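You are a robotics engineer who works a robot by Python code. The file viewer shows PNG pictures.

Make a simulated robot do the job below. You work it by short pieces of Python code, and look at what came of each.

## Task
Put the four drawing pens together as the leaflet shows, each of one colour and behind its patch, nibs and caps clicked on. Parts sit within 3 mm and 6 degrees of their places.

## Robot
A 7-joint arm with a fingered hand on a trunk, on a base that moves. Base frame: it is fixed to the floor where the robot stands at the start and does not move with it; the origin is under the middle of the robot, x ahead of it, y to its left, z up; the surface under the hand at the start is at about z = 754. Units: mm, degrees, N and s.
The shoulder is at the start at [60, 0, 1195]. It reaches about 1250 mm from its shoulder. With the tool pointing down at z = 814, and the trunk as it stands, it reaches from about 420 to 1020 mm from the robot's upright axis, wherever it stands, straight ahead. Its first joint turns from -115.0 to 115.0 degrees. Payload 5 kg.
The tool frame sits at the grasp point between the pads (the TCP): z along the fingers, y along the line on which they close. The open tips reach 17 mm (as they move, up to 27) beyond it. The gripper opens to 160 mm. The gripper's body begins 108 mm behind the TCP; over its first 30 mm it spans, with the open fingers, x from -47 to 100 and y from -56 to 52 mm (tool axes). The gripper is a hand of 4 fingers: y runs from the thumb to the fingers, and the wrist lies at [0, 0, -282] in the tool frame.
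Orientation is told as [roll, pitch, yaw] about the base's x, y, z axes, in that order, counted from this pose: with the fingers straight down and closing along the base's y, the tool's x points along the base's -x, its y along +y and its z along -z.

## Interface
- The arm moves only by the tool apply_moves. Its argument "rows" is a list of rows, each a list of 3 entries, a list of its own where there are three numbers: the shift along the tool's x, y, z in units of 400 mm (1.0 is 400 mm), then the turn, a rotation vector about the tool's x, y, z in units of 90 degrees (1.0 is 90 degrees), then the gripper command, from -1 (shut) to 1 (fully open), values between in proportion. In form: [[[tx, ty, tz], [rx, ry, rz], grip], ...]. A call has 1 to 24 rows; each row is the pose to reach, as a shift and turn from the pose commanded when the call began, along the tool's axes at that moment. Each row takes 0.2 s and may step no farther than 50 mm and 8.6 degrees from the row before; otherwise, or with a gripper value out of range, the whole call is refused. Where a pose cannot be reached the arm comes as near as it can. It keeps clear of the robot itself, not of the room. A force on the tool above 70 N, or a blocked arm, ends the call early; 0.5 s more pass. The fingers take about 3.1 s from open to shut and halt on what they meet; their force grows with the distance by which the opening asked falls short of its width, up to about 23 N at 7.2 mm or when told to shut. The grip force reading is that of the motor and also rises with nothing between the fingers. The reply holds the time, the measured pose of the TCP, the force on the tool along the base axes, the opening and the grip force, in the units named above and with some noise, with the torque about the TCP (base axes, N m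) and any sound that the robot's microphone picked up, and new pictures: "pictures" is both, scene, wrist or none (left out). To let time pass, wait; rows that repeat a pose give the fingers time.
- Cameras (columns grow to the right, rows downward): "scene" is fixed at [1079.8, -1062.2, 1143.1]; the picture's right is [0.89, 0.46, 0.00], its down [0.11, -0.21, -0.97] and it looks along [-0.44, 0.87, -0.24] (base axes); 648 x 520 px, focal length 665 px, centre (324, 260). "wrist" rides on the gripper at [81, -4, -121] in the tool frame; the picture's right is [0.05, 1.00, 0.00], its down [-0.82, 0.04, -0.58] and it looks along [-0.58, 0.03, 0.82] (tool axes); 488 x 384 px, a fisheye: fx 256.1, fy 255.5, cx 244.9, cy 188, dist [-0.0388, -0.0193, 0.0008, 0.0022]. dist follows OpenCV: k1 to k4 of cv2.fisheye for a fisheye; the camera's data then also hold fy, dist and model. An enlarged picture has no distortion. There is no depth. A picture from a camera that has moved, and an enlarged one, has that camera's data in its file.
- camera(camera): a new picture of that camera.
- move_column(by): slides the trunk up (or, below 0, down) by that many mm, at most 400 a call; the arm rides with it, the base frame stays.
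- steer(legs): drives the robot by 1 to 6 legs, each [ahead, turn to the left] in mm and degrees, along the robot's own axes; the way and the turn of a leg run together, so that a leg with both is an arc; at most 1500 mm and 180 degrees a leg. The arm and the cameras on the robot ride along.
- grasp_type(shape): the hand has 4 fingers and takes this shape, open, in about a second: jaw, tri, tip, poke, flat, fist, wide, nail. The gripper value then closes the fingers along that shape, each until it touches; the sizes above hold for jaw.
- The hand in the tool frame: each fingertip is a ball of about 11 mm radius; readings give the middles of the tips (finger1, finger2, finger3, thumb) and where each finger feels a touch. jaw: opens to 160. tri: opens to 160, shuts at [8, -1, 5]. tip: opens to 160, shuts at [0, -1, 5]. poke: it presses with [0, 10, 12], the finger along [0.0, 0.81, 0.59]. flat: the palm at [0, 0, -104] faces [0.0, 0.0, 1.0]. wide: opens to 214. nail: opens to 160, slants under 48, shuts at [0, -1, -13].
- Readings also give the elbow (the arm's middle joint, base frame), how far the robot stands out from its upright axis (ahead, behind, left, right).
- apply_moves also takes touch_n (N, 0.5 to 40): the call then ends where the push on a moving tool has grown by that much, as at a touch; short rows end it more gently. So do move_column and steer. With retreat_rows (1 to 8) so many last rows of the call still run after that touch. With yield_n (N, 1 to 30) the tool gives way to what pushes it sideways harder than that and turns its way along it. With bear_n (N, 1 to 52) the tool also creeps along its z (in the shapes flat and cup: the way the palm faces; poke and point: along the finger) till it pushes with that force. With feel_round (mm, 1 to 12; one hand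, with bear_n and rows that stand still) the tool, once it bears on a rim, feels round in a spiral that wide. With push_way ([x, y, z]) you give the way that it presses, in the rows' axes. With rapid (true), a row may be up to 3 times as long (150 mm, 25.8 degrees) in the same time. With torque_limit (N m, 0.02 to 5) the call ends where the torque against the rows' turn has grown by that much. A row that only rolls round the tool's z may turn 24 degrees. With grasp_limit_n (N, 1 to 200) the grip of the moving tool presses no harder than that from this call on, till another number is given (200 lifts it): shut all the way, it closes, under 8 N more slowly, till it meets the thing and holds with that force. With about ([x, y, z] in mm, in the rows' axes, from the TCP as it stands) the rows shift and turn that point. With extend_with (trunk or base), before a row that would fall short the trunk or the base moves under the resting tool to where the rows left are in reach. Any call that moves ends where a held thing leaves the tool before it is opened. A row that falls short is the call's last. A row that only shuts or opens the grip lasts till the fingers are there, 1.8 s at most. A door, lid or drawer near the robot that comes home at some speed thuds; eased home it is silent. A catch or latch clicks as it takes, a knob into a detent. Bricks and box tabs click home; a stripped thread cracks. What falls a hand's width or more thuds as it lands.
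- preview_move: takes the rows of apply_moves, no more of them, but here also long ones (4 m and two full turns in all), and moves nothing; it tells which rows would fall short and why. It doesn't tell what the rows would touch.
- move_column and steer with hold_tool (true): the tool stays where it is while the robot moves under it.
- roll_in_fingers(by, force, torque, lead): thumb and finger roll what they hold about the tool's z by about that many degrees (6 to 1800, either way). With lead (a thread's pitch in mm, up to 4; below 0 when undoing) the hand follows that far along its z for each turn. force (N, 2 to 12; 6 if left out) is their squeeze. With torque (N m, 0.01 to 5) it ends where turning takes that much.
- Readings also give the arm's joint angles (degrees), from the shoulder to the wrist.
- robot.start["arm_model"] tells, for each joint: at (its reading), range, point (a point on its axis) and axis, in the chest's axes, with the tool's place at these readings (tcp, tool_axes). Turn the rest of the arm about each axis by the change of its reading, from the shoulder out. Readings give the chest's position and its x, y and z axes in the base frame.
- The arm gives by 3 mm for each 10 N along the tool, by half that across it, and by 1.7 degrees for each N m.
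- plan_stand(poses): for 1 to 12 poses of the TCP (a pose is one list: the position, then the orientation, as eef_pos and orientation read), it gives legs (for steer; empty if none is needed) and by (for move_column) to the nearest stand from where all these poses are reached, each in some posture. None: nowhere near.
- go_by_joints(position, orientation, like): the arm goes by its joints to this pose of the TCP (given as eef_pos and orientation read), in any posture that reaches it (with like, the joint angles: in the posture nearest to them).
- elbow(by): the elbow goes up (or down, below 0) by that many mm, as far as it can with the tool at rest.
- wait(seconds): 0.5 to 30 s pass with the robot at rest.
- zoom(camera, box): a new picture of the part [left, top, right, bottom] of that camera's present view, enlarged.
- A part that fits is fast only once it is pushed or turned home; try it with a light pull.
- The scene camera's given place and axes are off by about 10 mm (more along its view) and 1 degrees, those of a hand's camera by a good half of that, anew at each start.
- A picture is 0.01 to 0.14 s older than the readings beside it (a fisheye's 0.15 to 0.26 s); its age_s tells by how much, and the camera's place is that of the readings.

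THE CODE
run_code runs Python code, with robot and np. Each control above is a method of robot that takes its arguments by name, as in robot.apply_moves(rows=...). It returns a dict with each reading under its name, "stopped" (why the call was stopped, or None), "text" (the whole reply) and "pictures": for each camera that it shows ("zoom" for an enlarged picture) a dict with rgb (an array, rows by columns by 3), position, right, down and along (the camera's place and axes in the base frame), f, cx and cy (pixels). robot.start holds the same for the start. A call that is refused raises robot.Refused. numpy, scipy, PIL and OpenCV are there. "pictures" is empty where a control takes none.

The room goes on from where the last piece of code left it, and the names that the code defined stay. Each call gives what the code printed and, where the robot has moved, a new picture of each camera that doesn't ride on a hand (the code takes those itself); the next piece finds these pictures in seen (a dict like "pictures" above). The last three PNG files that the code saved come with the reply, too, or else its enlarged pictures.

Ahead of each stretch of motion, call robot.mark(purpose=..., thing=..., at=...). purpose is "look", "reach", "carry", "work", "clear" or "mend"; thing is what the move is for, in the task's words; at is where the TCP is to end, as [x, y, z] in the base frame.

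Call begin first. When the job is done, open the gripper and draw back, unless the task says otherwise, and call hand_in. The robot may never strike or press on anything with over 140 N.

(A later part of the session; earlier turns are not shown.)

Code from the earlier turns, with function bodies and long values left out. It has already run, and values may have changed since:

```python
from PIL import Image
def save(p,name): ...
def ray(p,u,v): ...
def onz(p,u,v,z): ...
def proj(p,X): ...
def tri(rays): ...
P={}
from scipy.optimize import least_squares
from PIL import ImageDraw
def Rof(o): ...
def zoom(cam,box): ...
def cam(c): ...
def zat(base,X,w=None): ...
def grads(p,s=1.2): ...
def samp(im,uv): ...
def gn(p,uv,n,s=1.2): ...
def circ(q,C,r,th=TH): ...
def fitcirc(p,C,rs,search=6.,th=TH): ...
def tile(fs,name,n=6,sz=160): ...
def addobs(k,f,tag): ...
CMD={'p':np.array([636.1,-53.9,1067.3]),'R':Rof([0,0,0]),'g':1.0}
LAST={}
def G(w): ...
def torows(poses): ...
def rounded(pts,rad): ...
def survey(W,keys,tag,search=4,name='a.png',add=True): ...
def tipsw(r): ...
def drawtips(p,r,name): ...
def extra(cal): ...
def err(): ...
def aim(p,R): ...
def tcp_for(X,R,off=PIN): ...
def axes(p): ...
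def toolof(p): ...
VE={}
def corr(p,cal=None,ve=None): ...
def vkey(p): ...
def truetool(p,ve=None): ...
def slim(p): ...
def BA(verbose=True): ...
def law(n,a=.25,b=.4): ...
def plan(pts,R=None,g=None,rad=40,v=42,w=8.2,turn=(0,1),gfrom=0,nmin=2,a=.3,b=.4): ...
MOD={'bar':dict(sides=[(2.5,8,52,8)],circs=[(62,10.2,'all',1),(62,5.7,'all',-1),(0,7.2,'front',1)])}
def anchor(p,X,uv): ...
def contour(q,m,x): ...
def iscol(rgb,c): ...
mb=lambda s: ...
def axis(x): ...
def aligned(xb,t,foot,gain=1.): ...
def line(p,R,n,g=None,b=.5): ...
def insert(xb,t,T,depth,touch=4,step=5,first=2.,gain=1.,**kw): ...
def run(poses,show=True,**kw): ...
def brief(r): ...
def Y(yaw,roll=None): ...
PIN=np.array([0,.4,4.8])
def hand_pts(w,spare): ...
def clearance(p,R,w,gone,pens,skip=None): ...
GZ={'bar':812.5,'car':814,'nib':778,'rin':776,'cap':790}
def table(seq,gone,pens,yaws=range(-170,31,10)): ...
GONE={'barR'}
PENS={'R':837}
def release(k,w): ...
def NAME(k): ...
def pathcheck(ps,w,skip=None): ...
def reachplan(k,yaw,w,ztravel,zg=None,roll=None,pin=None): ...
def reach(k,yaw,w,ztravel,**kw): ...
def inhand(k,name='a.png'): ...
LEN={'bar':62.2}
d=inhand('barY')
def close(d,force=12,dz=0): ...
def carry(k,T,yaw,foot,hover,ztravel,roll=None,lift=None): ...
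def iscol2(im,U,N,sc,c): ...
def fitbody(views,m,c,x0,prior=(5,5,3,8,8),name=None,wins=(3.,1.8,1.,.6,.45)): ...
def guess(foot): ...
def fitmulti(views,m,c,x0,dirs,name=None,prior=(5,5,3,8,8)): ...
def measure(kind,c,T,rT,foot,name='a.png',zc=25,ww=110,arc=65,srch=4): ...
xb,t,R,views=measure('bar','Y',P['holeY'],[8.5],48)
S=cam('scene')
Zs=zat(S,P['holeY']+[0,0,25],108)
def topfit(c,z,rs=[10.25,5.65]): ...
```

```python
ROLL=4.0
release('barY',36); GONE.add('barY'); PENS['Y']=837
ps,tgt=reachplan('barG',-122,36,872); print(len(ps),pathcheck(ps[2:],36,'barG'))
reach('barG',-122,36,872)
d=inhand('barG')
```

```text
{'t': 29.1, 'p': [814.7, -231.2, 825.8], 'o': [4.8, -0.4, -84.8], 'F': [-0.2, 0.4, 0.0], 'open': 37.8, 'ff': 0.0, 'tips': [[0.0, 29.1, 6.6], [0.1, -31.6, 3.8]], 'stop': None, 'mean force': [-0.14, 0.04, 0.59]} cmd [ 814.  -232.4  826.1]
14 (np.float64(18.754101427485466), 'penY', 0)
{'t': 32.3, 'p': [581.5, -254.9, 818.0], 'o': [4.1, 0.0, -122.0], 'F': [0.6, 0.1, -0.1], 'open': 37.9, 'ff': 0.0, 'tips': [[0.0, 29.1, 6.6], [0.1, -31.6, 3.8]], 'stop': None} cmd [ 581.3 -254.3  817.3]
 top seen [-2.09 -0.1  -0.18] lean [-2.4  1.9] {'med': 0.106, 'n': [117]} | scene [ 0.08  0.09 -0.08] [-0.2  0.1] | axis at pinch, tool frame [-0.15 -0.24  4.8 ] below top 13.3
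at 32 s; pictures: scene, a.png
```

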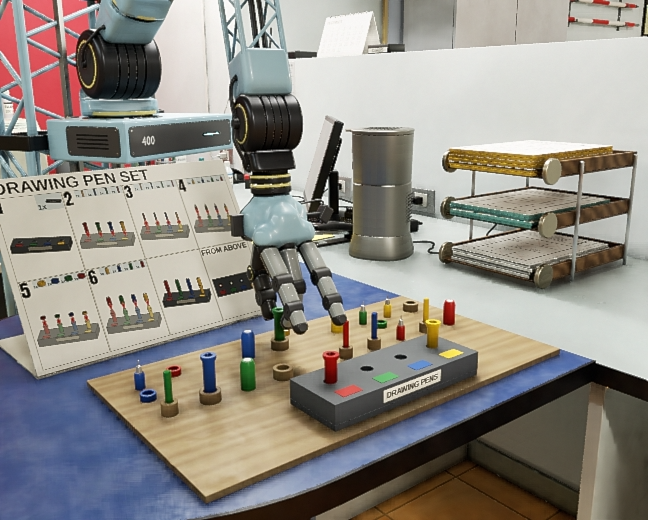

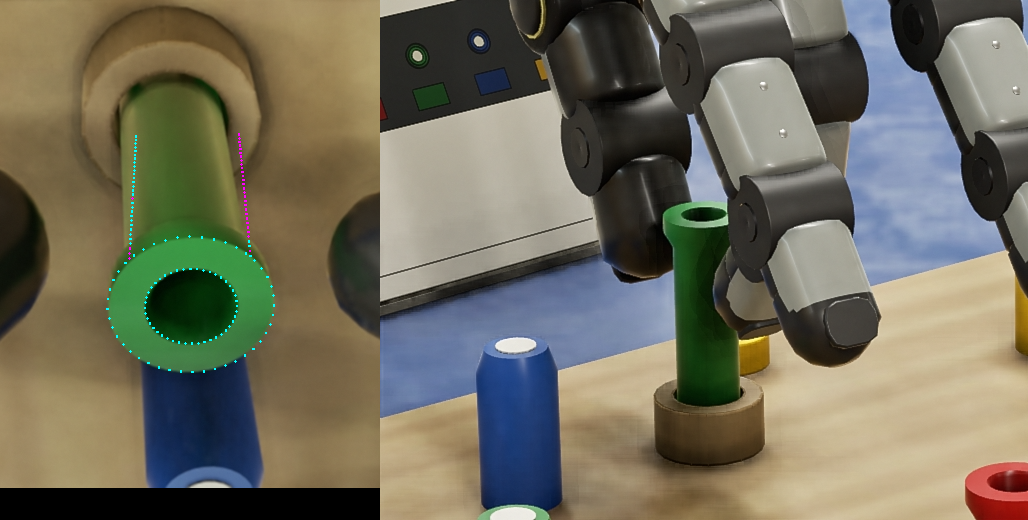

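```python
MODP={'bar':dict(sides=[],circs=[(62.2,10.25,'all',1),(62.2,5.67,'all',-1)])}
def inhand(k,name='a.png'):
    W=cam('wrist'); t,R=toolof(W); Zw=zat(W,P[k]-[0,0,12],100); kind=k[:3]
    S=cam('scene'); Zs=zat(S,P[k]-[0,0,12],108)
    L=LEN[kind]; x0=[*P[k][:2],P[k][2]-L,0,0]
    m=dict(MOD[kind]); m.update(MODP.get(kind,{}))
    xb,info=fitmulti([(Zw,corr(Zw))],m,k[-1],x0,[np.zeros(3),2*R[:,0],-2*R[:,0],2*R[:,1],-2*R[:,1]],prior=(6,6,.5,.02,.02),name=name)
    tt=np.array(xb[:3])+axis(xb)*L; d=R.T@(tt-t); a=R.T@axis(xb); q=d+a*(PIN[2]-d[2])/a[2]
    print(' top seen',(tt-P[k]).round(2),info,'| axis at pinch, tool frame',q.round(2),'below top',round(PIN[2]-d[2],1))
    im=Image.new('RGB',(380+648,520)); im.paste(Image.open(name),(0,0)); im.paste(Image.fromarray(Zs['rgb']),(380,0)); im.save(name)
    return q-PIN
d=inhand('barG','b.png')
assert abs(d[:2]).max()<2.5
close(d,12,dz=0.5)
carry('barG',P['holeG'],-100,48,7,912)
xb,t,R,views=measure('bar','G',P['holeG'],[8.5],48)
```

```text
top seen [-2.    0.13  0.13] {'med': 0.074, 'n': [88]} | axis at pinch, tool frame [ 0.19 -0.99  4.8 ] below top 13.6
{'t': 34.3, 'p': [581.7, -252.4, 817.7], 'o': [4.0, 0.0, -122.0], 'F': [-0.7, -0.2, -0.2], 'open': 14.1, 'ff': 12.4, 'tips': [[-0.4, 15.5, 5.0], [-0.5, -18.6, 2.7]], 'stop': None, 'mean force': [-0.19, -0.13, 0.0], 'touch': [None, [-0.5, 7.2, 5.5], None, [-0.5, -8.4, 3.8]]} cmd [ 580.2 -253.4  816.7]
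{'t': 37.3, 'p': [764.1, -340.5, 859.8], 'o': [3.9, -0.1, -100.0], 'F': [0.3, 0.7, -0.4], 'open': 12.9, 'ff': 12.1, 'tips': [[-0.4, 14.6, 5.8], [-0.5, -18.6, 2.7]], 'stop': None, 'touch': [None, [-0.4, 6.7, 4.7], None, [0.0, -8.4, 4.0]]} cmd [ 763.8 -341.4  860.6]
 wrist sees target [-1.38 -0.99  0.  ] [8.54] 0.23 1.0
 foot-target [-0.24  1.22  7.62] lean [-0.25 -0.33] {'med': 0.105, 'n': [138, 175]} in tool [ 0.33 -4.23 51.85] tool-cmd [ 1.2  0.6 -0.1]
at 37 s; pictures: scene, b.png, a.png
```

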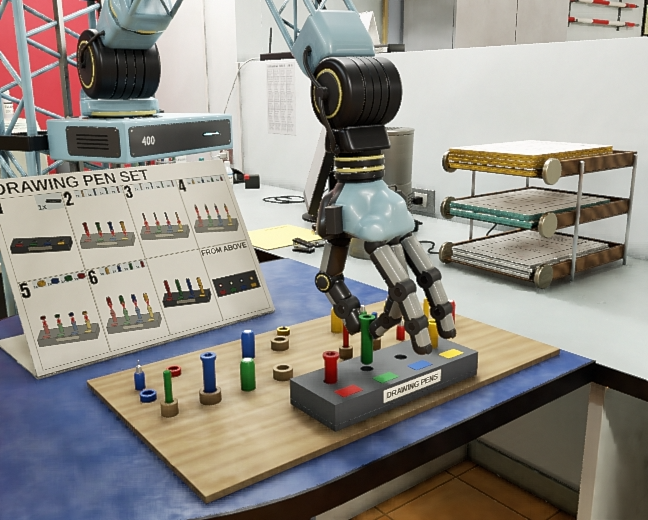

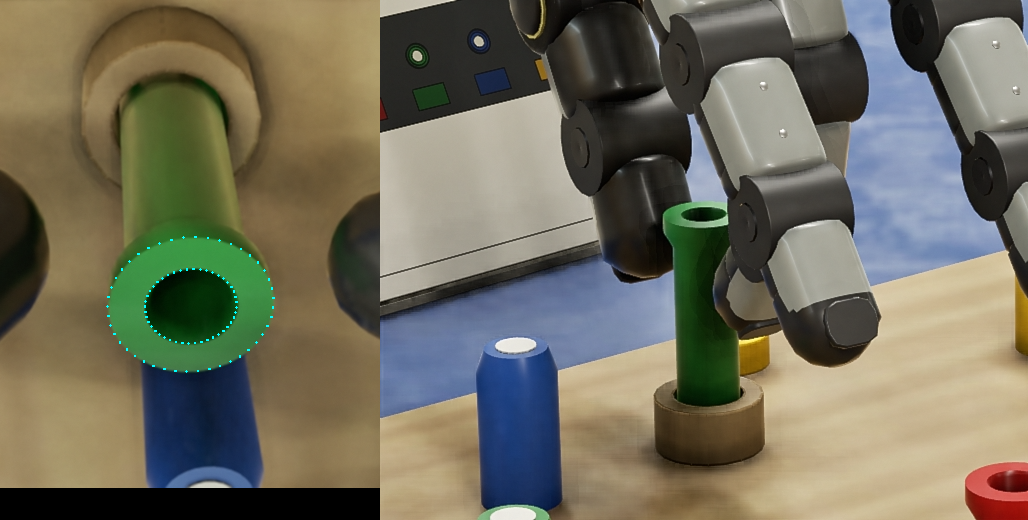

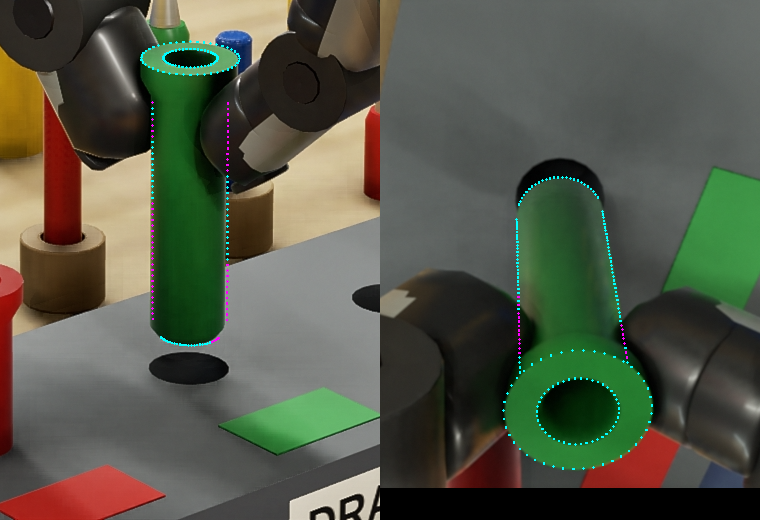

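```python
xb[1]-=0.3; xb[0]-=0.2
r=insert(xb,t,P['holeG'],30,first=3,gain=0)
print(topfit('G',837))
S=cam('scene'); save(zat(S,P['holeG']+[0,0,25],108),'a.png')
```

```text
{'t': 39.5, 'p': [763.9, -342.3, 827.0], 'o': [3.9, -0.1, -100.0], 'F': [0.0, -0.8, 0.6], 'open': 13.0, 'ff': 12.3, 'tips': [[-0.4, 14.6, 5.8], [-0.5, -18.6, 2.7]], 'stop': "stopped in row 8: the force on the tool changed by as much as was asked; the commanded pose now lies on the row's line, as far along as the tool got", 'touch': [None, [0.0, 7.0, 4.7], None, [0.3, -8.4, 3.3]]} cmd [ 764.3 -342.3  827. ]
 foot depth about 25.2
(array([ -0.2 ,  -0.09, 837.5 ]), array([10.26,  5.66]), np.float64(0.99))
at 39 s; pictures: scene, a.png
```

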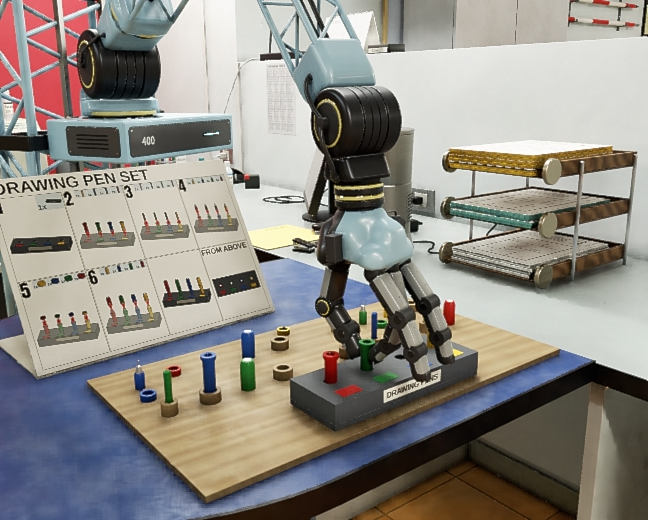

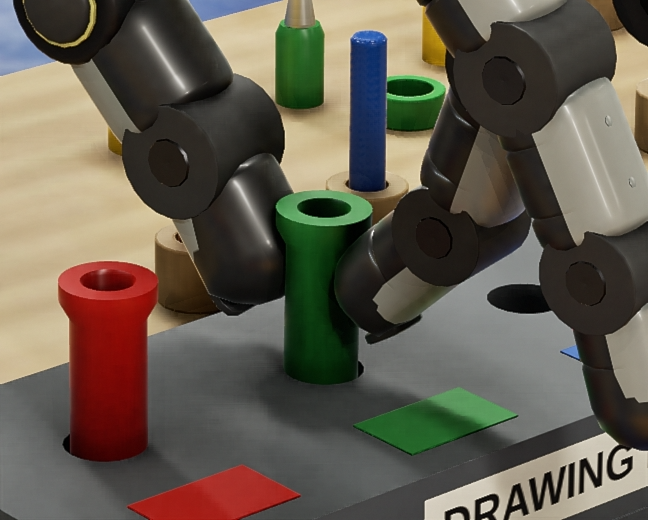

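```python
release('barG',36); GONE.add('barG'); PENS['G']=837
ps,tgt=reachplan('barB',-108,36,872); print(len(ps),pathcheck(ps[2:],36,'barB'))
reach('barB',-108,36,872)
d=inhand('barB','b.png')
assert abs(d[:2]).max()<2.5
close(d*[1,.6,0],12,dz=0)
carry('barB',P['holeB'],-100,48,7,912)
xb,t,R,views=measure('bar','B',P['holeB'],[8.5],48)
```

```text
{'t': 41.2, 'p': [764.4, -340.7, 828.1], 'o': [3.9, -0.1, -100.0], 'F': [-0.7, 0.4, 0.6], 'open': 37.2, 'ff': 0.1, 'tips': [[0.2, 27.8, 6.1], [-0.1, -29.9, 3.8]], 'stop': None, 'mean force': [0.17, -0.03, 0.06]} cmd [ 764.3 -342.3  827. ]
13 (np.float64(19.157189282399), 'penG', 0)
{'t': 44.3, 'p': [592.8, -443.5, 819.9], 'o': [4.1, 0.1, -108.1], 'F': [-0.1, 1.0, 0.5], 'open': 37.3, 'ff': 0.0, 'tips': [[0.2, 27.8, 6.1], [-0.1, -29.9, 3.8]], 'stop': None} cmd [ 592.2 -444.8  817.3]
 top seen [-2.66  0.91 -0.17] {'med': 0.039, 'n': [88]} | axis at pinch, tool frame [ 0.32 -0.21  4.8 ] below top 12.1
{'t': 46.3, 'p': [592.9, -443.6, 820.0], 'o': [4.3, 0.1, -108.0], 'F': [0.3, -0.3, 0.0], 'open': 14.4, 'ff': 11.8, 'tips': [[0.3, 14.3, 4.2], [0.1, -18.9, 3.2]], 'stop': None, 'mean force': [0.15, 0.21, 0.11], 'touch': [None, [-0.3, 6.0, 4.2], None, [-0.6, -9.4, 1.8]]} cmd [ 592.  -444.4  817.2]
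{'t': 49.5, 'p': [790.4, -287.0, 863.1], 'o': [4.0, 0.0, -100.1], 'F': [-0.4, -0.7, -1.0], 'open': 14.5, 'ff': 12.3, 'tips': [[0.3, 14.3, 4.2], [0.1, -18.9, 3.2]], 'stop': None, 'touch': [None, [-0.1, 7.5, 3.9], None, [-0.1, -8.7, 2.2]]} cmd [ 789.  -286.9  860.6]
 wrist sees target [-0.35  0.62  0.  ] [8.51] 0.23 1.0
 foot-target [-2.09  0.37  8.93] lean [ 0.64 -0.38] {'med': 0.105, 'n': [173, 172]} in tool [ 0.41 -5.62 53.45] tool-cmd [ 0.5 -0.5  2.9]
at 50 s; pictures: scene, b.png, a.png
```

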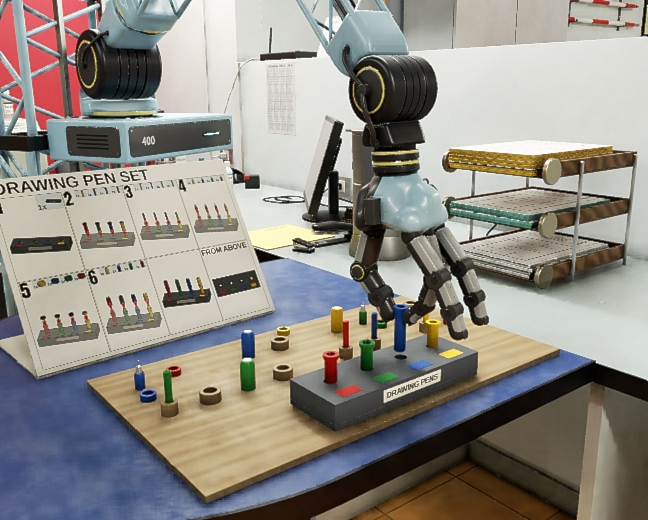

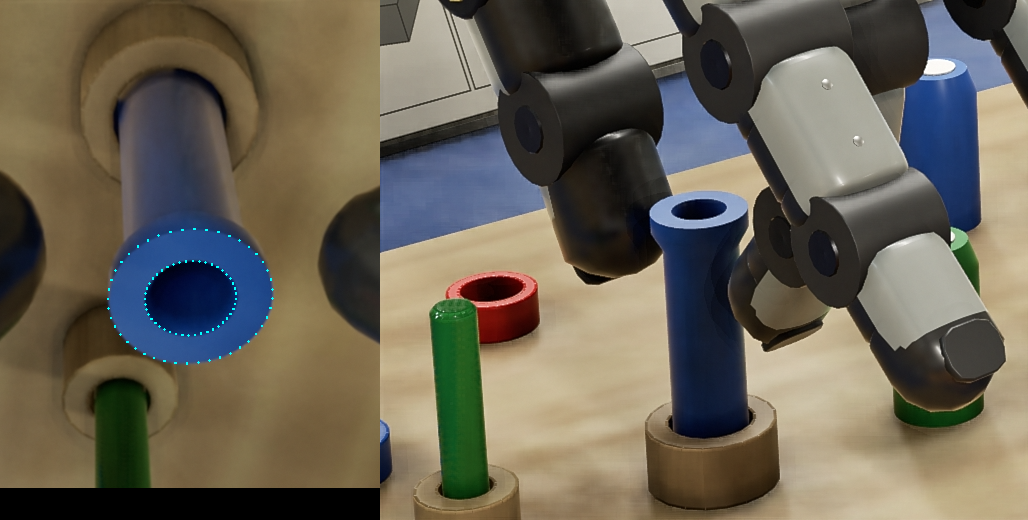

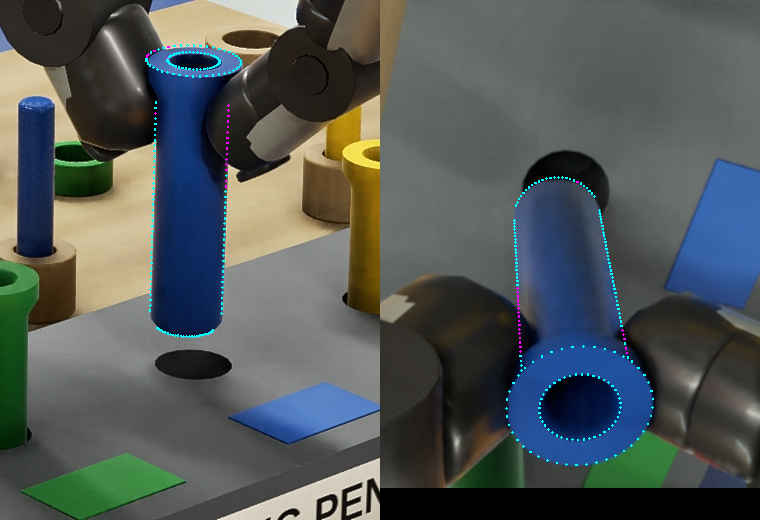

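```python
r=insert(xb,t,P['holeB'],30,first=4)
print(topfit('B',837),topfit('G',837))
S=cam('scene'); save(zat(S,P['holeB']+[0,0,25],108),'a.png')
save(zoom('scene',[140,185,248,271]),'b.png')
```

```text
{'t': 51.9, 'p': [790.7, -286.8, 828.2], 'o': [4.6, -0.2, -100.0], 'F': [0.0, 0.3, 2.4], 'open': 14.8, 'ff': 12.1, 'tips': [[0.3, 14.3, 4.2], [0.1, -18.9, 3.2]], 'stop': "stopped in row 8: the force on the tool changed by as much as was asked; the commanded pose now lies on the row's line, as far along as the tool got", 'touch': [None, [0.4, 6.7, 4.0], None, [-0.5, -9.0, 3.5]]} cmd [ 790.5 -286.9  828.2]
 foot depth about 26.0
(array([  0.05,   0.02, 836.88]), array([10.24,  5.64]), np.float64(0.99)) (array([ -0.41,  -0.18, 836.56]), array([10.17,  5.64]), np.float64(0.97))
at 52 s; pictures: scene, a.png, b.png
```

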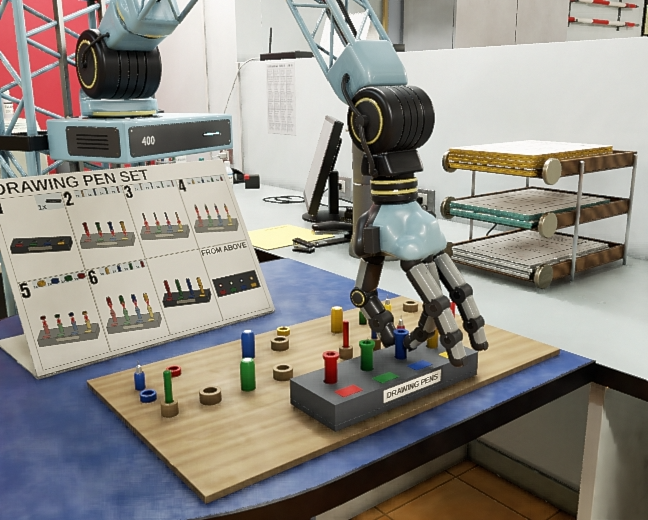

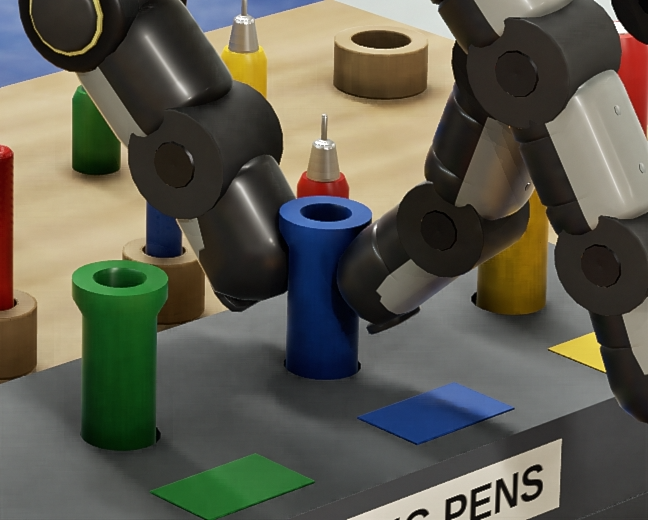

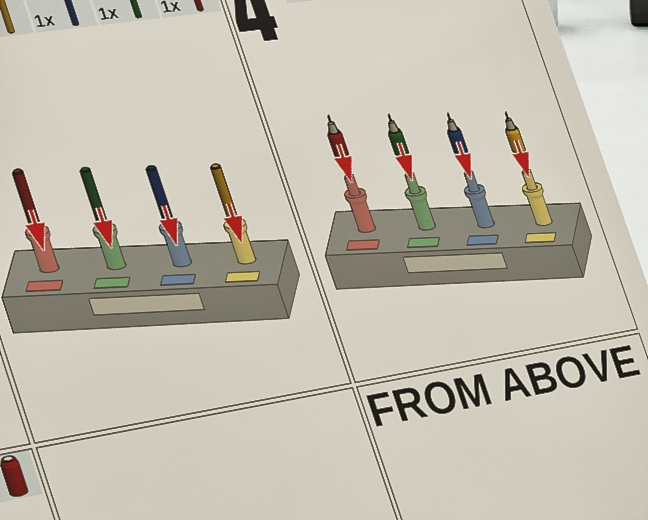

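```python
GONE.add('barB'); PENS['B']=837
mc=lambda s: dict(sides=[(20,s[1],s[0]-2,s[1],30)],circs=[(s[0],s[1]-1,'back',1)])
for k in ['carG','carR']:
    Z=zat(S,P[k]-[0,0,20]); x,info=fitbody([(Z,corr(Z))],mc,k[-1],[*P[k][:2],764.5,0,0,56,4.6],prior=(1,1,.01,2,2,3,1),name='a.png' if k=='carG' else 'b.png',wins=(1.5,.8,.5)); print(k,x.round(2),info,(x[:2]-P[k][:2]).round(2))
GZ['car']=814.3
table(['carB','carY','carR','carG'],GONE,PENS); table(['carY','carB','carR','carG'],GONE,PENS); table(['carG','carR','carB','carY'],GONE,PENS)
```

```text
carG [ 569.53 -496.22  764.5    -0.19    0.4    56.22    4.59] {'med': 0.059, 'n': [82]} [-0.03 -0.01]
carR [ 686.81 -241.23  764.5     0.07    0.59   55.91    4.46] {'med': 0.061, 'n': [82]} [0.01 0.  ]
       -170 -160 -150 -140 -130 -120 -110 -100  -90  -80  -70  -60  -50  -40  -30  -20  -10    0   10   20   30
carB     10   -5   -5    1  -12   -6    6  -11  -10    7   19   17    5   -2    8    7   -2    5   15   14   19
carY      7   19   10    9   20   30   36   34   31   28   24   21   18   16   15   15   16   18   21   24   28
carR      8   -5   -5   -3  -12   -4   -0  -12   -6   -4  -12    4   16   14   17   17   14   16   13   13   17
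carG     30   32   34   35   34   33   33   33   34   35   35   26   14   13   15   16   13   14   25   35   29
       -170 -160 -150 -140 -130 -120 -110 -100  -90  -80  -70  -60  -50  -40  -30  -20  -10    0   10   20   30
carY      7   19   10    9   20   30   36   34   31   28   24   21   18   16   15   15   16   18   21   24   28
carB     10   -5   -5   -1  -12   -8    4  -12  -10    5   19   17   13   10    8    8   10   13   15   14   19
carR      8   -5   -5   -3  -12   -4   -0  -12   -6   -4  -12    4   16   14   17   17   14   16   13   13   17
carG     30   32   34   35   34   33   33   33   34   35   35   26   14   13   15   16   13   14   25   35   29
       -170 -160 -150 -140 -130 -120 -110 -100  -90  -80  -70  -60  -50  -40  -30  -20  -10    0   10   20   30
carG     30   32   34   35   34   33   33   33   34   35   35   26   14   13   15   16   13   14   25   35   29
carR      7  -12   -8   -3  -12   -5    2  -12   -6   -2   -5    7   14   10    8    8   10   14   13   13   17
carB     10   -5   -5    1  -12   -6    6  -11  -10    7   19   22    5   -2    8    7   -2    5   15   14   19
carY      7   19   10    9   20   30   36   34   31   28   24   21   18   16   15   15   16   18   21   24   28
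at 52 s; pictures: a.png, b.png
```

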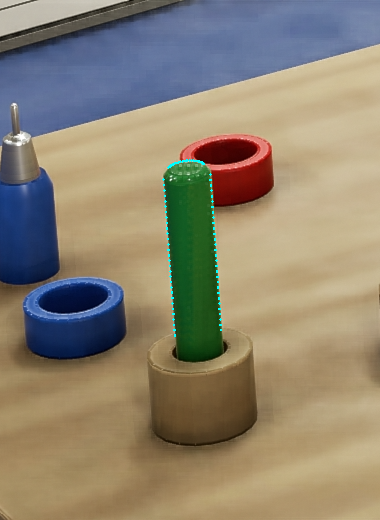

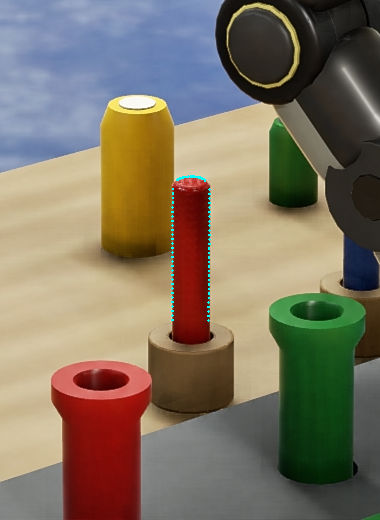

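```python
_contour_old=contour
def contour(q,m,x):
    if callable(m): m=m(x[5:])
    B=np.array(x[:3]); ax=axis(x)
    v=q['position']-B; hh=v@ax; v=v-ax*hh; D=np.linalg.norm(v); e1=v/D; e2=np.cross(ax,e1)
    pts=[];ins=[];tan=[]
    for z0,r0,z1,r1,N in m.get('sides',[]):
        t=np.linspace(0,1,N)[:,None]; rr=r0+(r1-r0)*t; zz=z0+(z1-z0)*t; k=(r1-r0)/(z1-z0)
        cs=np.clip((rr+k*(hh-zz))/D,-.95,.95)
        for s in(1,-1):
            d=e1*cs+s*e2*np.sqrt(1-cs**2); pts.append(B+ax*zz+rr*d); ins.append(-d); tan.append(ax+d*k)
    ARC={'all':np.linspace(0,2*np.pi,44,endpoint=False),'front':np.linspace(-1.15,1.15,26),'back':np.pi+np.linspace(-1.3,1.3,26)}
    for z,r,which,sg in m.get('circs',[]):
        th=ARC[which][:,None]
        if which=='front' and 'ch' in m and z==0:
            dz,dr=m['ch']; z,r=(z+dz,r) if dr*hh/D>dz else (z,r-dr)
        d=e1*np.cos(th)+e2*np.sin(th); pts.append(B+ax*z+r*d); ins.append(-d*sg); tan.append(-e1*np.sin(th)+e2*np.cos(th))
    for z,r,f,which in m.get('tor',[]):
        th=ARC[which][:,None]; d=e1*np.cos(th)+e2*np.sin(th); psi=np.arctan(-(D*np.cos(th)-r)/(hh-z))
        nn=d*np.cos(psi)+ax*np.sin(psi); pts.append(B+ax*z+r*d+f*nn); ins.append(-nn); tan.append(-e1*np.sin(th)+e2*np.cos(th))
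    pts,ins,tan=map(np.concatenate,(pts,ins,tan)); uv=proj(q,pts); t=proj(q,pts+.05*tan)-uv; t/=np.linalg.norm(t,axis=1)[:,None]
    n=np.stack([t[:,1],-t[:,0]],1); n*=-np.sign(((proj(q,pts+.05*ins)-uv)*n).sum(1))[:,None]
    return uv,n
LEN['car']=56.1
MOD['car']=dict(sides=[(3,4.53,53,4.53,40)],tor=[(54.6,3.03,1.5,'back'),(1.5,3.03,1.5,'front')])
MODP['car']=dict(sides=[(36,4.53,54,4.53,20)],tor=[(54.6,3.03,1.5,'back')])
RADK={'cap':[5.05],'rin':[10.4,7.25],'top':[10.25,5.65]}
FEAT={k:P[k] for k in P if k[:3] in('cap','rin')}
def locate(W,feats=None,show=True,name=None):
    key=vkey(W); VE.pop(key,None); got=[]
    feats=feats or {k:X for k,X in FEAT.items() if k not in GONE}
    for k,X in feats.items():
        q=corr(W); v=X-q['position']; d=np.linalg.norm(v)
        if v@q['along']/d<.55 or d>380 or -v[2]/d<.35: continue
        u=proj(q,X)[0]
        if not(25<u[0]<463 and 20<u[1]<340): continue
        rs=RADK[k[:3]]; f=fitcirc(zat(W,X,64 if d<260 else 44),X,rs,4)
        if f and f['frac']>.88 and abs(f['r'][0]/rs[0]-1)<.04 and f['rms']<.6: got.append((k,X,f))
    def res(e):
        out=list(e/[.12,.12,.12,1.3,1.3,1.3])
        for k,X,f in got:
            q=corr(f['p'],ve=e); sc=q['f']/((X-q['position'])@q['along']); out+=list((proj(q,X)[0]-f['uv'])/sc/.2)
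        return np.array(out)
    s=least_squares(res,np.zeros(6),loss='soft_l1'); VE[key]=s.x
    sd=np.sqrt(np.diag(np.linalg.inv(s.jac.T@s.jac)))
    if show: print(' located by',[g[0] for g in got],'err',s.x.round(2),'sd',sd[3:].round(2),'worst',round(float(abs(s.fun[6:]).max()*.2),2) if got else None)
    return got
def inhand(k,name='a.png'):
    W=cam('wrist'); locate(W,{a:X for a,X in FEAT.items() if a not in GONE}); t,R=truetool(W); Zw=zat(W,P[k]-[0,0,10],100); kind=k[:3]
    S=cam('scene'); Zs=zat(S,P[k]-[0,0,10],108)
    L=LEN[kind]; x0=[*P[k][:2],P[k][2]-L,0,0]
    m=dict(MOD[kind]); m.update(MODP.get(kind,{}))
    xb,info=fitmulti([(Zw,corr(Zw))],m,k[-1],x0,[np.zeros(3),1.5*R[:,0],-1.5*R[:,0],1.5*R[:,1],-1.5*R[:,1]],prior=(6,6,.05,.02,.02),name=name)
    tt=np.array(xb[:3])+axis(xb)*L; d=R.T@(tt-t); a=R.T@axis(xb); q=d+a*(PIN[2]-d[2])/a[2]
    print(' top seen',(tt-P[k]).round(2),info,'| axis at pinch, tool frame',q.round(2),'below top',round(PIN[2]-d[2],1),'tool-cmd',(t-CMD['p']).round(1))
    im=Image.new('RGB',(380+648,520)); im.paste(Image.open(name),(0,0)); im.paste(Image.fromarray(Zs['rgb']),(380,0)); im.save(name)
    return np.array([q[0]-PIN[0],q[1]-PIN[1],PIN[2]-d[2]])
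for k in 'RGBY': P['car'+k][2]=820.6
release('barB',36)
ps,tgt=reachplan('carY',-100,25,872,zg=813.5); print(len(ps),pathcheck(ps[2:],25,'carY'))
reach('carY',-100,25,872,zg=813.5)
d=inhand('carY','b.png')
```

```text
{'t': 53.6, 'p': [789.4, -284.1, 826.9], 'o': [4.5, -0.2, -100.0], 'F': [-0.3, 0.2, 0.3], 'open': 35.3, 'ff': 0.1, 'tips': [[-0.4, 27.9, 6.6], [-0.2, -30.9, 3.6]], 'stop': None, 'mean force': [-0.06, -0.01, 0.77]} cmd [ 790.5 -286.9  828.2]
13 (np.float64(20.024990102163386), 'penB', 0)
{'t': 56.5, 'p': [757.5, -86.8, 818.5], 'o': [4.2, 0.0, -100.3], 'F': [0.5, 0.0, 0.6], 'open': 24.1, 'ff': 0.1, 'tips': [[-0.1, 22.2, 6.0], [-0.4, -24.2, 3.5]], 'stop': None} cmd [757.3 -89.  818.3]
 located by ['capR'] err [-0.   -0.   -0.   -0.27 -1.84  0.24] sd [0.3  0.39 1.31] worst 0.02
 top seen [-0.13  0.03  0.  ] {'med': 0.087, 'n': [66]} | axis at pinch, tool frame [ 1.03 -0.24  4.8 ] below top 7.1 tool-cmd [ 0.3 -1.1  0. ]
at 57 s; pictures: scene, b.png
```

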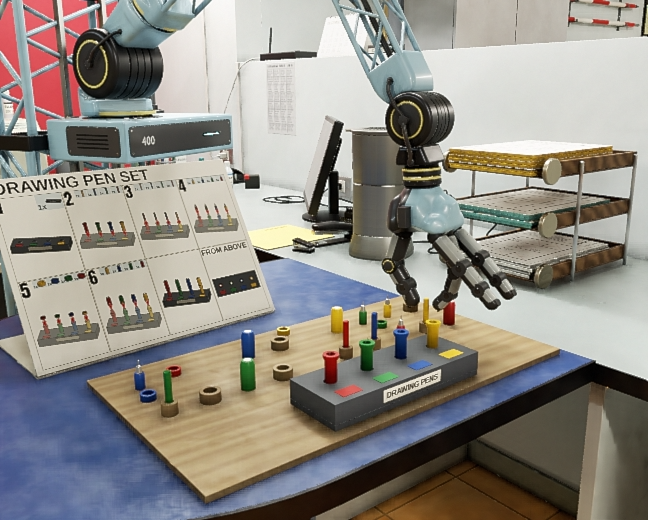

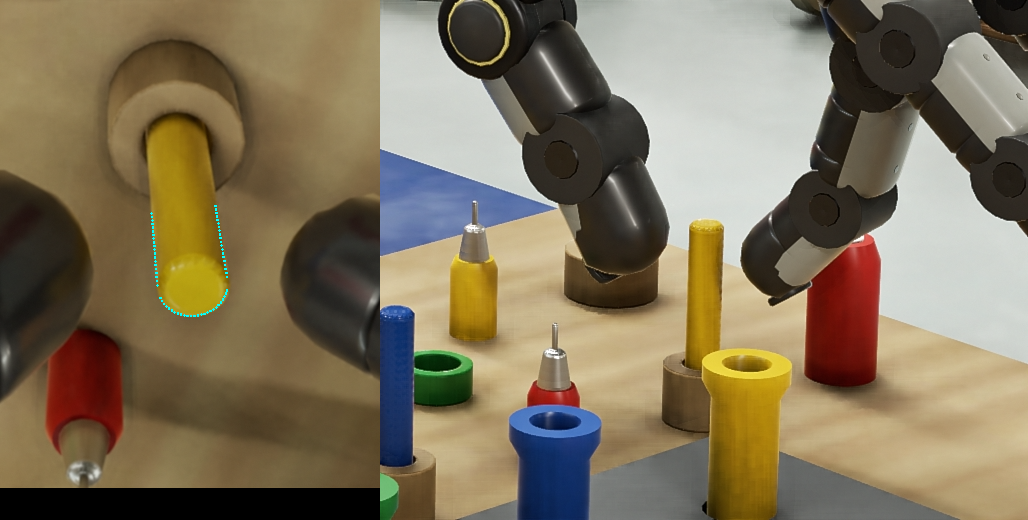

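```python
close(d*[.9,.6,0],10)
TOPZ=836.7
def Tof(c): return np.array([*P['hole'+c][:2],TOPZ])
carry('carY',Tof('Y'),-100,49,8,918)
def target(Zs,Zw,T,rT,arc=80,srch=4):
    # the target's rim as both cameras see it; height known
    az=np.arctan2(*(Zw['position']-T)[1::-1]); fh=fitcirc(Zw,T,rT,srch,th=az+np.radians(np.linspace(-arc,arc,50)))
    az=np.arctan2(*(Zs['position']-T)[1::-1]); fs=fitcirc(Zs,T,rT,2,th=az+np.radians(np.linspace(-125,125,60)))
    return fs,fh
def measure2(kind,c,T,rT,foot,name='a.png',zc=22,ww=110,arc=80):
    W=cam('wrist'); S=cam('scene'); locate(W)
    Zs=zat(S,T+[0,0,zc],108); Zw=zat(W,T+[0,0,zc],ww)
    fs,fh=target(Zs,Zw,T,rT,arc)
    print(' target: scene',(fs['C']-T).round(2),fs['r'].round(2),round(fs['frac'],2),'wrist',(fh['C']-T).round(2),fh['r'].round(2),round(fh['frac'],2))
    T2=np.array(T); o,dd=ray(corr(Zs),*fs['uv']); n=np.cross(dd,[0,0,1]); n/=np.linalg.norm(n); T2=T2+n*((o-T2)@n)
    qs=anchor(Zs,T2,fs['uv']); qw=anchor(Zw,T2,fh['uv']); t,R=truetool(W); t=t+qw['position']-corr(Zw)['position']
    views=[(Zs,qs),(Zw,qw)]
    x0=list(t+R@PIN-[0,0,foot])+[0,0]; ex=R[:,0]; ey=R[:,1]
    xb,info=fitmulti(views,MOD[kind],c,x0,[np.zeros(3),2*ex,-2*ex,2*ey,-2*ey],name=name)
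    print(' foot-target',(xb[:3]-T2).round(2),'lean',xb[3:5].round(2),info,'in tool',(R.T@(xb[:3]-t)).round(2),'tool-cmd',(t-CMD['p']).round(1))
    return xb,t,T2,views
xb,t,T2,views=measure2('car','Y',Tof('Y'),[10.25,5.65],49)
```

```text
{'t': 58.2, 'p': [755.7, -87.3, 819.0], 'o': [4.2, 0.0, -100.3], 'F': [-0.6, -0.6, -1.3], 'open': 5.5, 'ff': 10.0, 'tips': [[-0.1, 12.6, 6.1], [-0.5, -14.6, 3.5]], 'stop': None, 'mean force': [0.24, -0.06, 0.15], 'touch': [None, [-0.3, 4.6, 6.3], None, [-0.2, -6.0, 4.1]]} cmd [757.1 -88.1 818.2]
{'t': 60.8, 'p': [814.2, -231.7, 899.0], 'o': [3.8, 0.0, -100.1], 'F': [0.1, -0.3, -0.2], 'open': 5.4, 'ff': 9.8, 'tips': [[-0.1, 12.6, 6.1], [-0.5, -14.6, 3.5]], 'stop': None, 'touch': [None, [-0.1, 3.9, 4.7], None, [-0.3, -4.9, 3.5]]} cmd [ 814.3 -232.4  898.5]
 located by ['capB', 'capY', 'ringG', 'ringY'] err [ 0.    0.06 -0.04  0.95 -0.91  0.33] sd [0.32 0.38 0.58] worst 0.13
 target: scene [0.53 0.36 0.  ] [10.2   5.61] 1.0 wrist [ 0.64 -0.19  0.  ] [10.2   5.42] 0.87
 foot-target [-3.09 -1.25  9.5 ] lean [0.37 0.17] {'med': 0.079, 'n': [120, 91]} in tool [-0.68 -4.74 51.96] tool-cmd [-0.5 -0.8 -0.1]
at 61 s; pictures: scene, a.png
```

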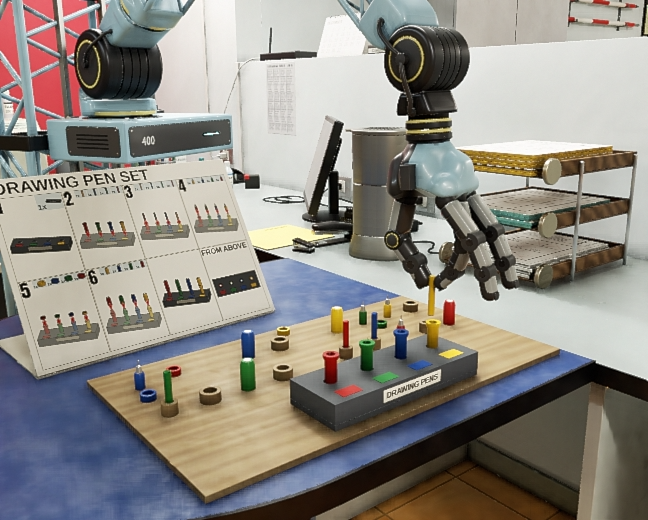

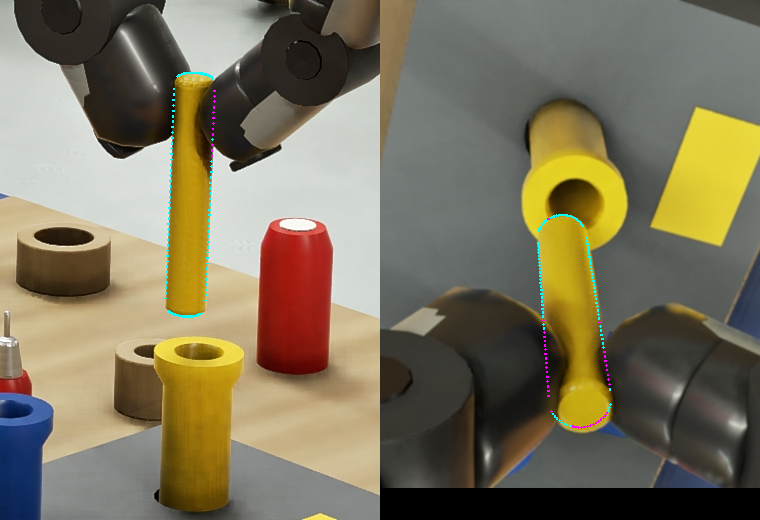

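```python
p,Rr=aligned(xb,t,T2+[0,0,3],0)
r=run(line(p,Rr,3))
xb,t,T2,views=measure2('car','Y',Tof('Y'),[10.25,5.65],49,arc=70)
```

```text
{'t': 61.9, 'p': [816.9, -230.9, 891.1], 'o': [3.8, 0.0, -100.1], 'F': [-0.4, -0.2, 0.3], 'open': 5.4, 'ff': 10.4, 'tips': [[-0.1, 12.6, 6.1], [-0.5, -14.6, 3.5]], 'stop': None, 'touch': [None, [0.2, 4.3, 5.8], None, [-0.1, -5.4, 4.0]]} cmd [ 817.4 -231.1  892. ]
 located by ['capB', 'capY', 'ringG', 'ringY'] err [-0.05  0.04 -0.04  1.78 -1.34  0.36] sd [0.31 0.38 0.56] worst 0.07
 target: scene [0.55 0.36 0.  ] [10.18  5.65] 0.98 wrist [ 0.59 -0.43  0.  ] [10.43  5.76] 0.8
 foot-target [0.52 0.91 2.53] lean [ 0.97 -0.55] {'med': 0.1, 'n': [112, 90]} in tool [-0.61 -4.76 52.11] tool-cmd [ 0.1  0.1 -0.4]
at 62 s; pictures: scene, a.png
```

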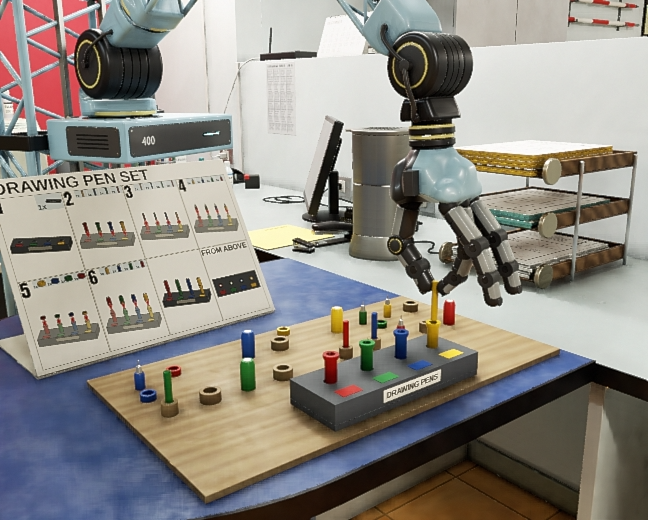

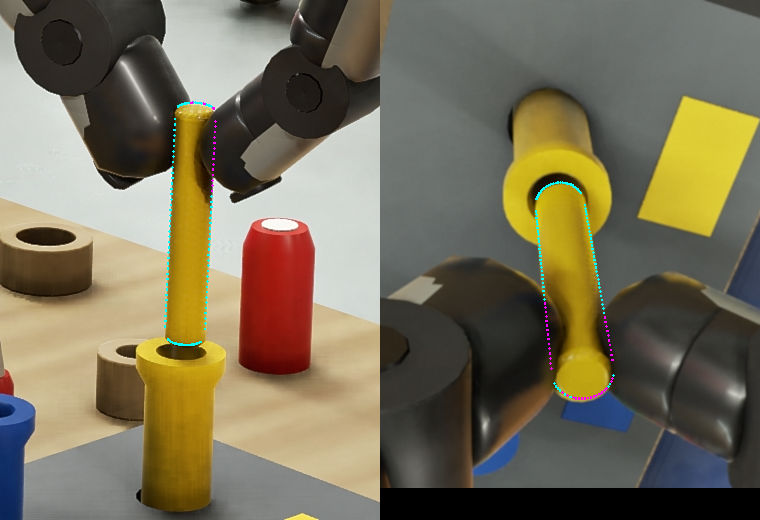

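```python
r=insert(xb,t,T2+[.1,.4,0],43,touch=3,first=1.5,gain=.6)
W=cam('wrist'); S=cam('scene'); save(zat(S,Tof('Y')+[0,0,10],108),'a.png'); save(zat(W,Tof('Y')+[0,0,5],110),'b.png')
```

```text
{'t': 64.5, 'p': [815.5, -230.5, 850.1], 'o': [4.6, -0.1, -100.1], 'F': [-0.4, -0.8, 1.1], 'open': 5.9, 'ff': 10.2, 'tips': [[-0.1, 12.6, 6.1], [0.3, -14.8, 3.4]], 'stop': "stopped in row 10: the force on the tool changed by as much as was asked; the commanded pose now lies on the row's line, as far along as the tool got", 'touch': [None, [0.3, 4.2, 5.0], None, [0.0, -5.1, 4.2]]} cmd [ 816.4 -231.3  850.1]
 foot depth about 38.5
at 65 s; pictures: scene, a.png, b.png
```

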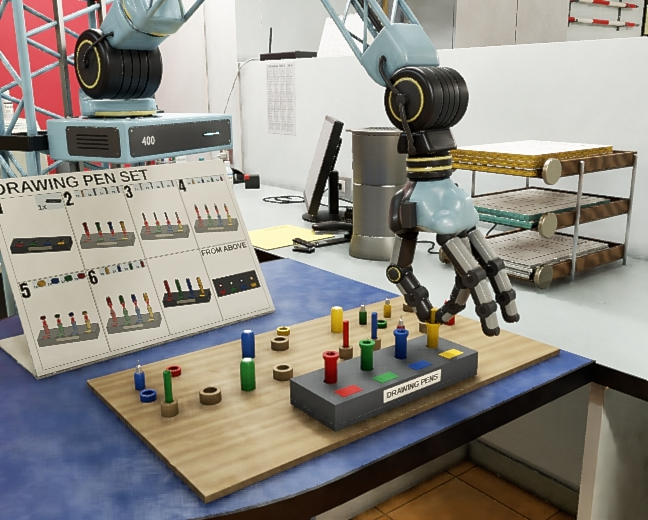

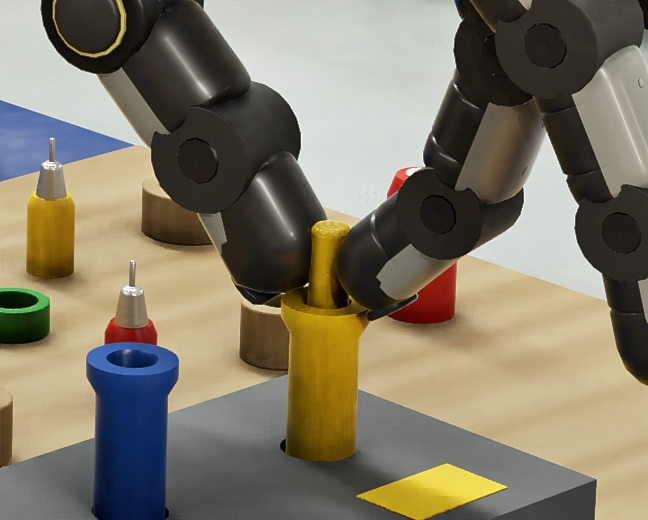

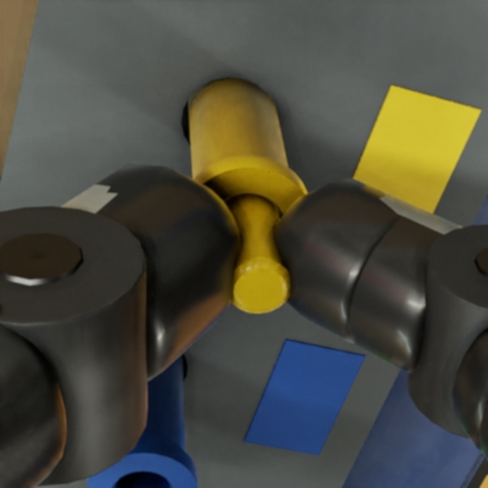

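```python
release('carY',25); GONE.add('carY'); PENS['Y']=855
def carfit(c,name=None):
    S=cam('scene'); T=Tof(c); Z=zat(S,T+[0,0,5]); m=dict(sides=[(42,4.53,54,4.53,14)],tor=[(54.6,3.03,1.5,'back')])
    x,info=fitmulti([(Z,corr(Z))],m,c,[*T[:2],T[2]-39,0,0],[[0,0,0],[0,0,2],[0,0,-2]],prior=(.4,.4,5,1,1),name=name)
    return 'top over barrel %.1f'%(x[2]+56.1-T[2]),(x[:2]-T[:2]).round(1),info
print(carfit('Y','a.png'))
ps,tgt=reachplan('carB',-66,25,888,zg=814); print(len(ps),pathcheck(ps[2:],25,'carB'))
reach('carB',-66,25,888,zg=814)
d=inhand('carB','b.png')
```

```text
{'t': 66.2, 'p': [815.6, -230.5, 849.8], 'o': [4.6, -0.1, -100.1], 'F': [0.7, -0.1, -0.4], 'open': 26.6, 'ff': 0.0, 'tips': [[-0.1, 22.5, 6.4], [0.3, -26.2, 4.3]], 'stop': None, 'mean force': [-0.07, -0.21, 0.79]} cmd [ 816.4 -231.3  850.1]
('top over barrel 18.2', array([0.7, 0. ]), {'med': 0.039, 'n': [54]})
9 (np.float64(19.533076049143055), 'carR', 6)
{'t': 68.4, 'p': [709.6, -191.2, 823.1], 'o': [3.9, -0.1, -65.8], 'F': [-0.7, 0.3, -0.4], 'open': 26.6, 'ff': 0.1, 'tips': [[-0.1, 22.5, 6.4], [0.3, -26.2, 4.3]], 'stop': None} cmd [ 709.6 -190.8  818.8]
 located by ['ringR', 'capB', 'capY', 'ringG', 'capR', 'ringY'] err [ 0.01  0.02  0.01 -0.73 -0.23 -0.22] sd [0.12 0.11 0.15] worst 0.05
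 top seen [ 0.62 -0.58 -0.  ] {'med': 0.069, 'n': [66]} | axis at pinch, tool frame [0.55 2.42 4.8 ] below top 4.5 tool-cmd [-1.  -1.9  2. ]
at 68 s; pictures: scene, a.png, b.png
```

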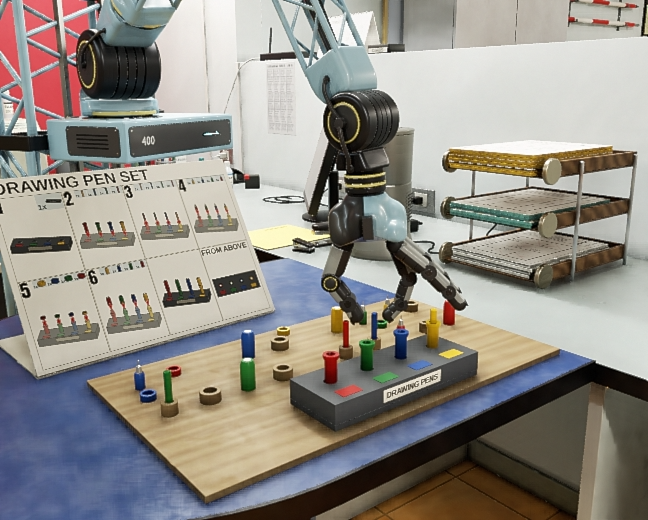

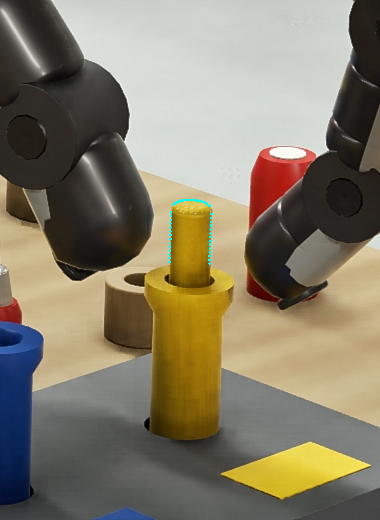

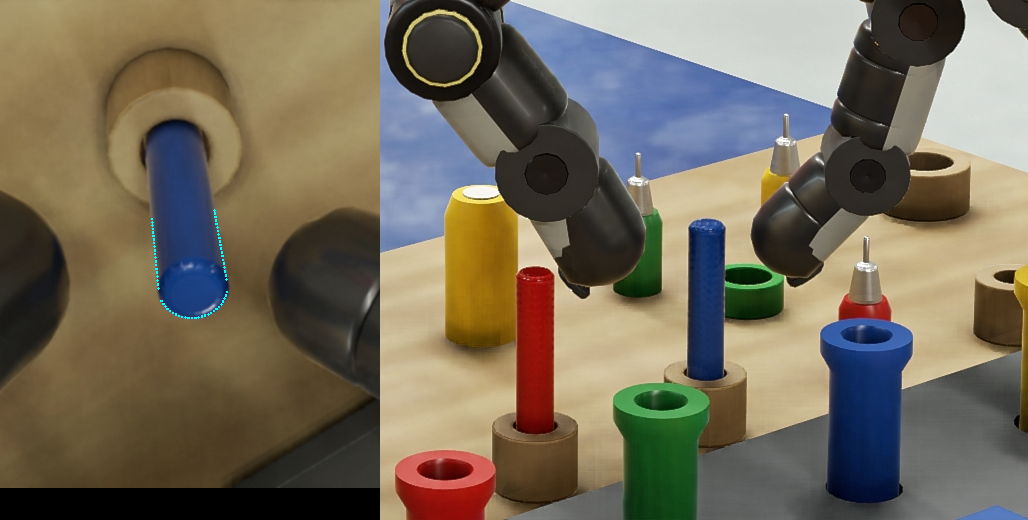

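```python
def held():
    f,th=np.array(LAST['fingertips'][1]),np.array(LAST['fingertips'][3]); return (f+th)/2+[0,.5,.2]
def carry(k,T,yaw,foot,hover,ztravel,roll=None,R=None):
    R=Y(yaw,roll) if R is None else R; tgt=np.array(T)+[0,0,hover+foot]-R@held(); c=CMD['p']
    L1=ztravel-c[2]; L2=np.linalg.norm((tgt-c)[:2]); L3=ztravel-tgt[2]; L=L1+L2+L3
    ps=plan([[c[0],c[1],ztravel],[tgt[0],tgt[1],ztravel],tgt],R,rad=35,v=40,turn=(.7*L1/L,1-.5*L3/L),a=.35,b=.5)
    robot.mark(purpose='carry',thing=NAME(k),at=list(map(float,tgt-[0,0,hover])))
    return run(ps)
close(d*[.9,.8,0],10,dz=1.8)
carry('carB',Tof('B'),-85,49.5,6,925)
xb,t,T2,views=measure2('car','B',Tof('B'),[10.25,5.65],49.5,arc=75)
```

```text
{'t': 70.5, 'p': [711.2, -191.1, 819.8], 'o': [3.9, 0.0, -65.9], 'F': [-0.9, 0.8, -0.4], 'open': 6.6, 'ff': 9.6, 'tips': [[0.1, 11.1, 5.5], [0.5, -16.7, 3.9]], 'stop': None, 'mean force': [0.0, 0.18, 0.13], 'touch': [None, [0.0, 3.3, 5.0], None, [-0.1, -6.1, 3.6]]} cmd [ 711.  -189.6  817.1]
{'t': 73.0, 'p': [790.7, -286.3, 898.5], 'o': [3.9, 0.0, -84.9], 'F': [0.0, 0.2, 0.0], 'open': 6.5, 'ff': 9.8, 'tips': [[0.1, 11.1, 5.5], [-0.8, -16.2, 3.5]], 'stop': None, 'touch': [None, [0.7, 2.8, 4.2], None, [0.3, -6.2, 4.2]]} cmd [ 791.7 -287.1  897.2]
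 located by ['capB', 'capG'] err [-0.   -0.02  0.03  0.24 -1.24 -0.57] sd [0.49 0.54 0.62] worst 0.04
 target: scene [-0.53  0.66  0.  ] [10.15  5.65] 0.98 wrist [-0.44  0.17  0.  ] [10.34  5.59] 0.92
 foot-target [1.95 0.91 6.72] lean [-1.32 -0.78] {'med': 0.067, 'n': [107, 105]} in tool [ 0.72 -4.12 54.69] tool-cmd [0.3 0.2 1. ]
at 73 s; pictures: scene, a.png
```

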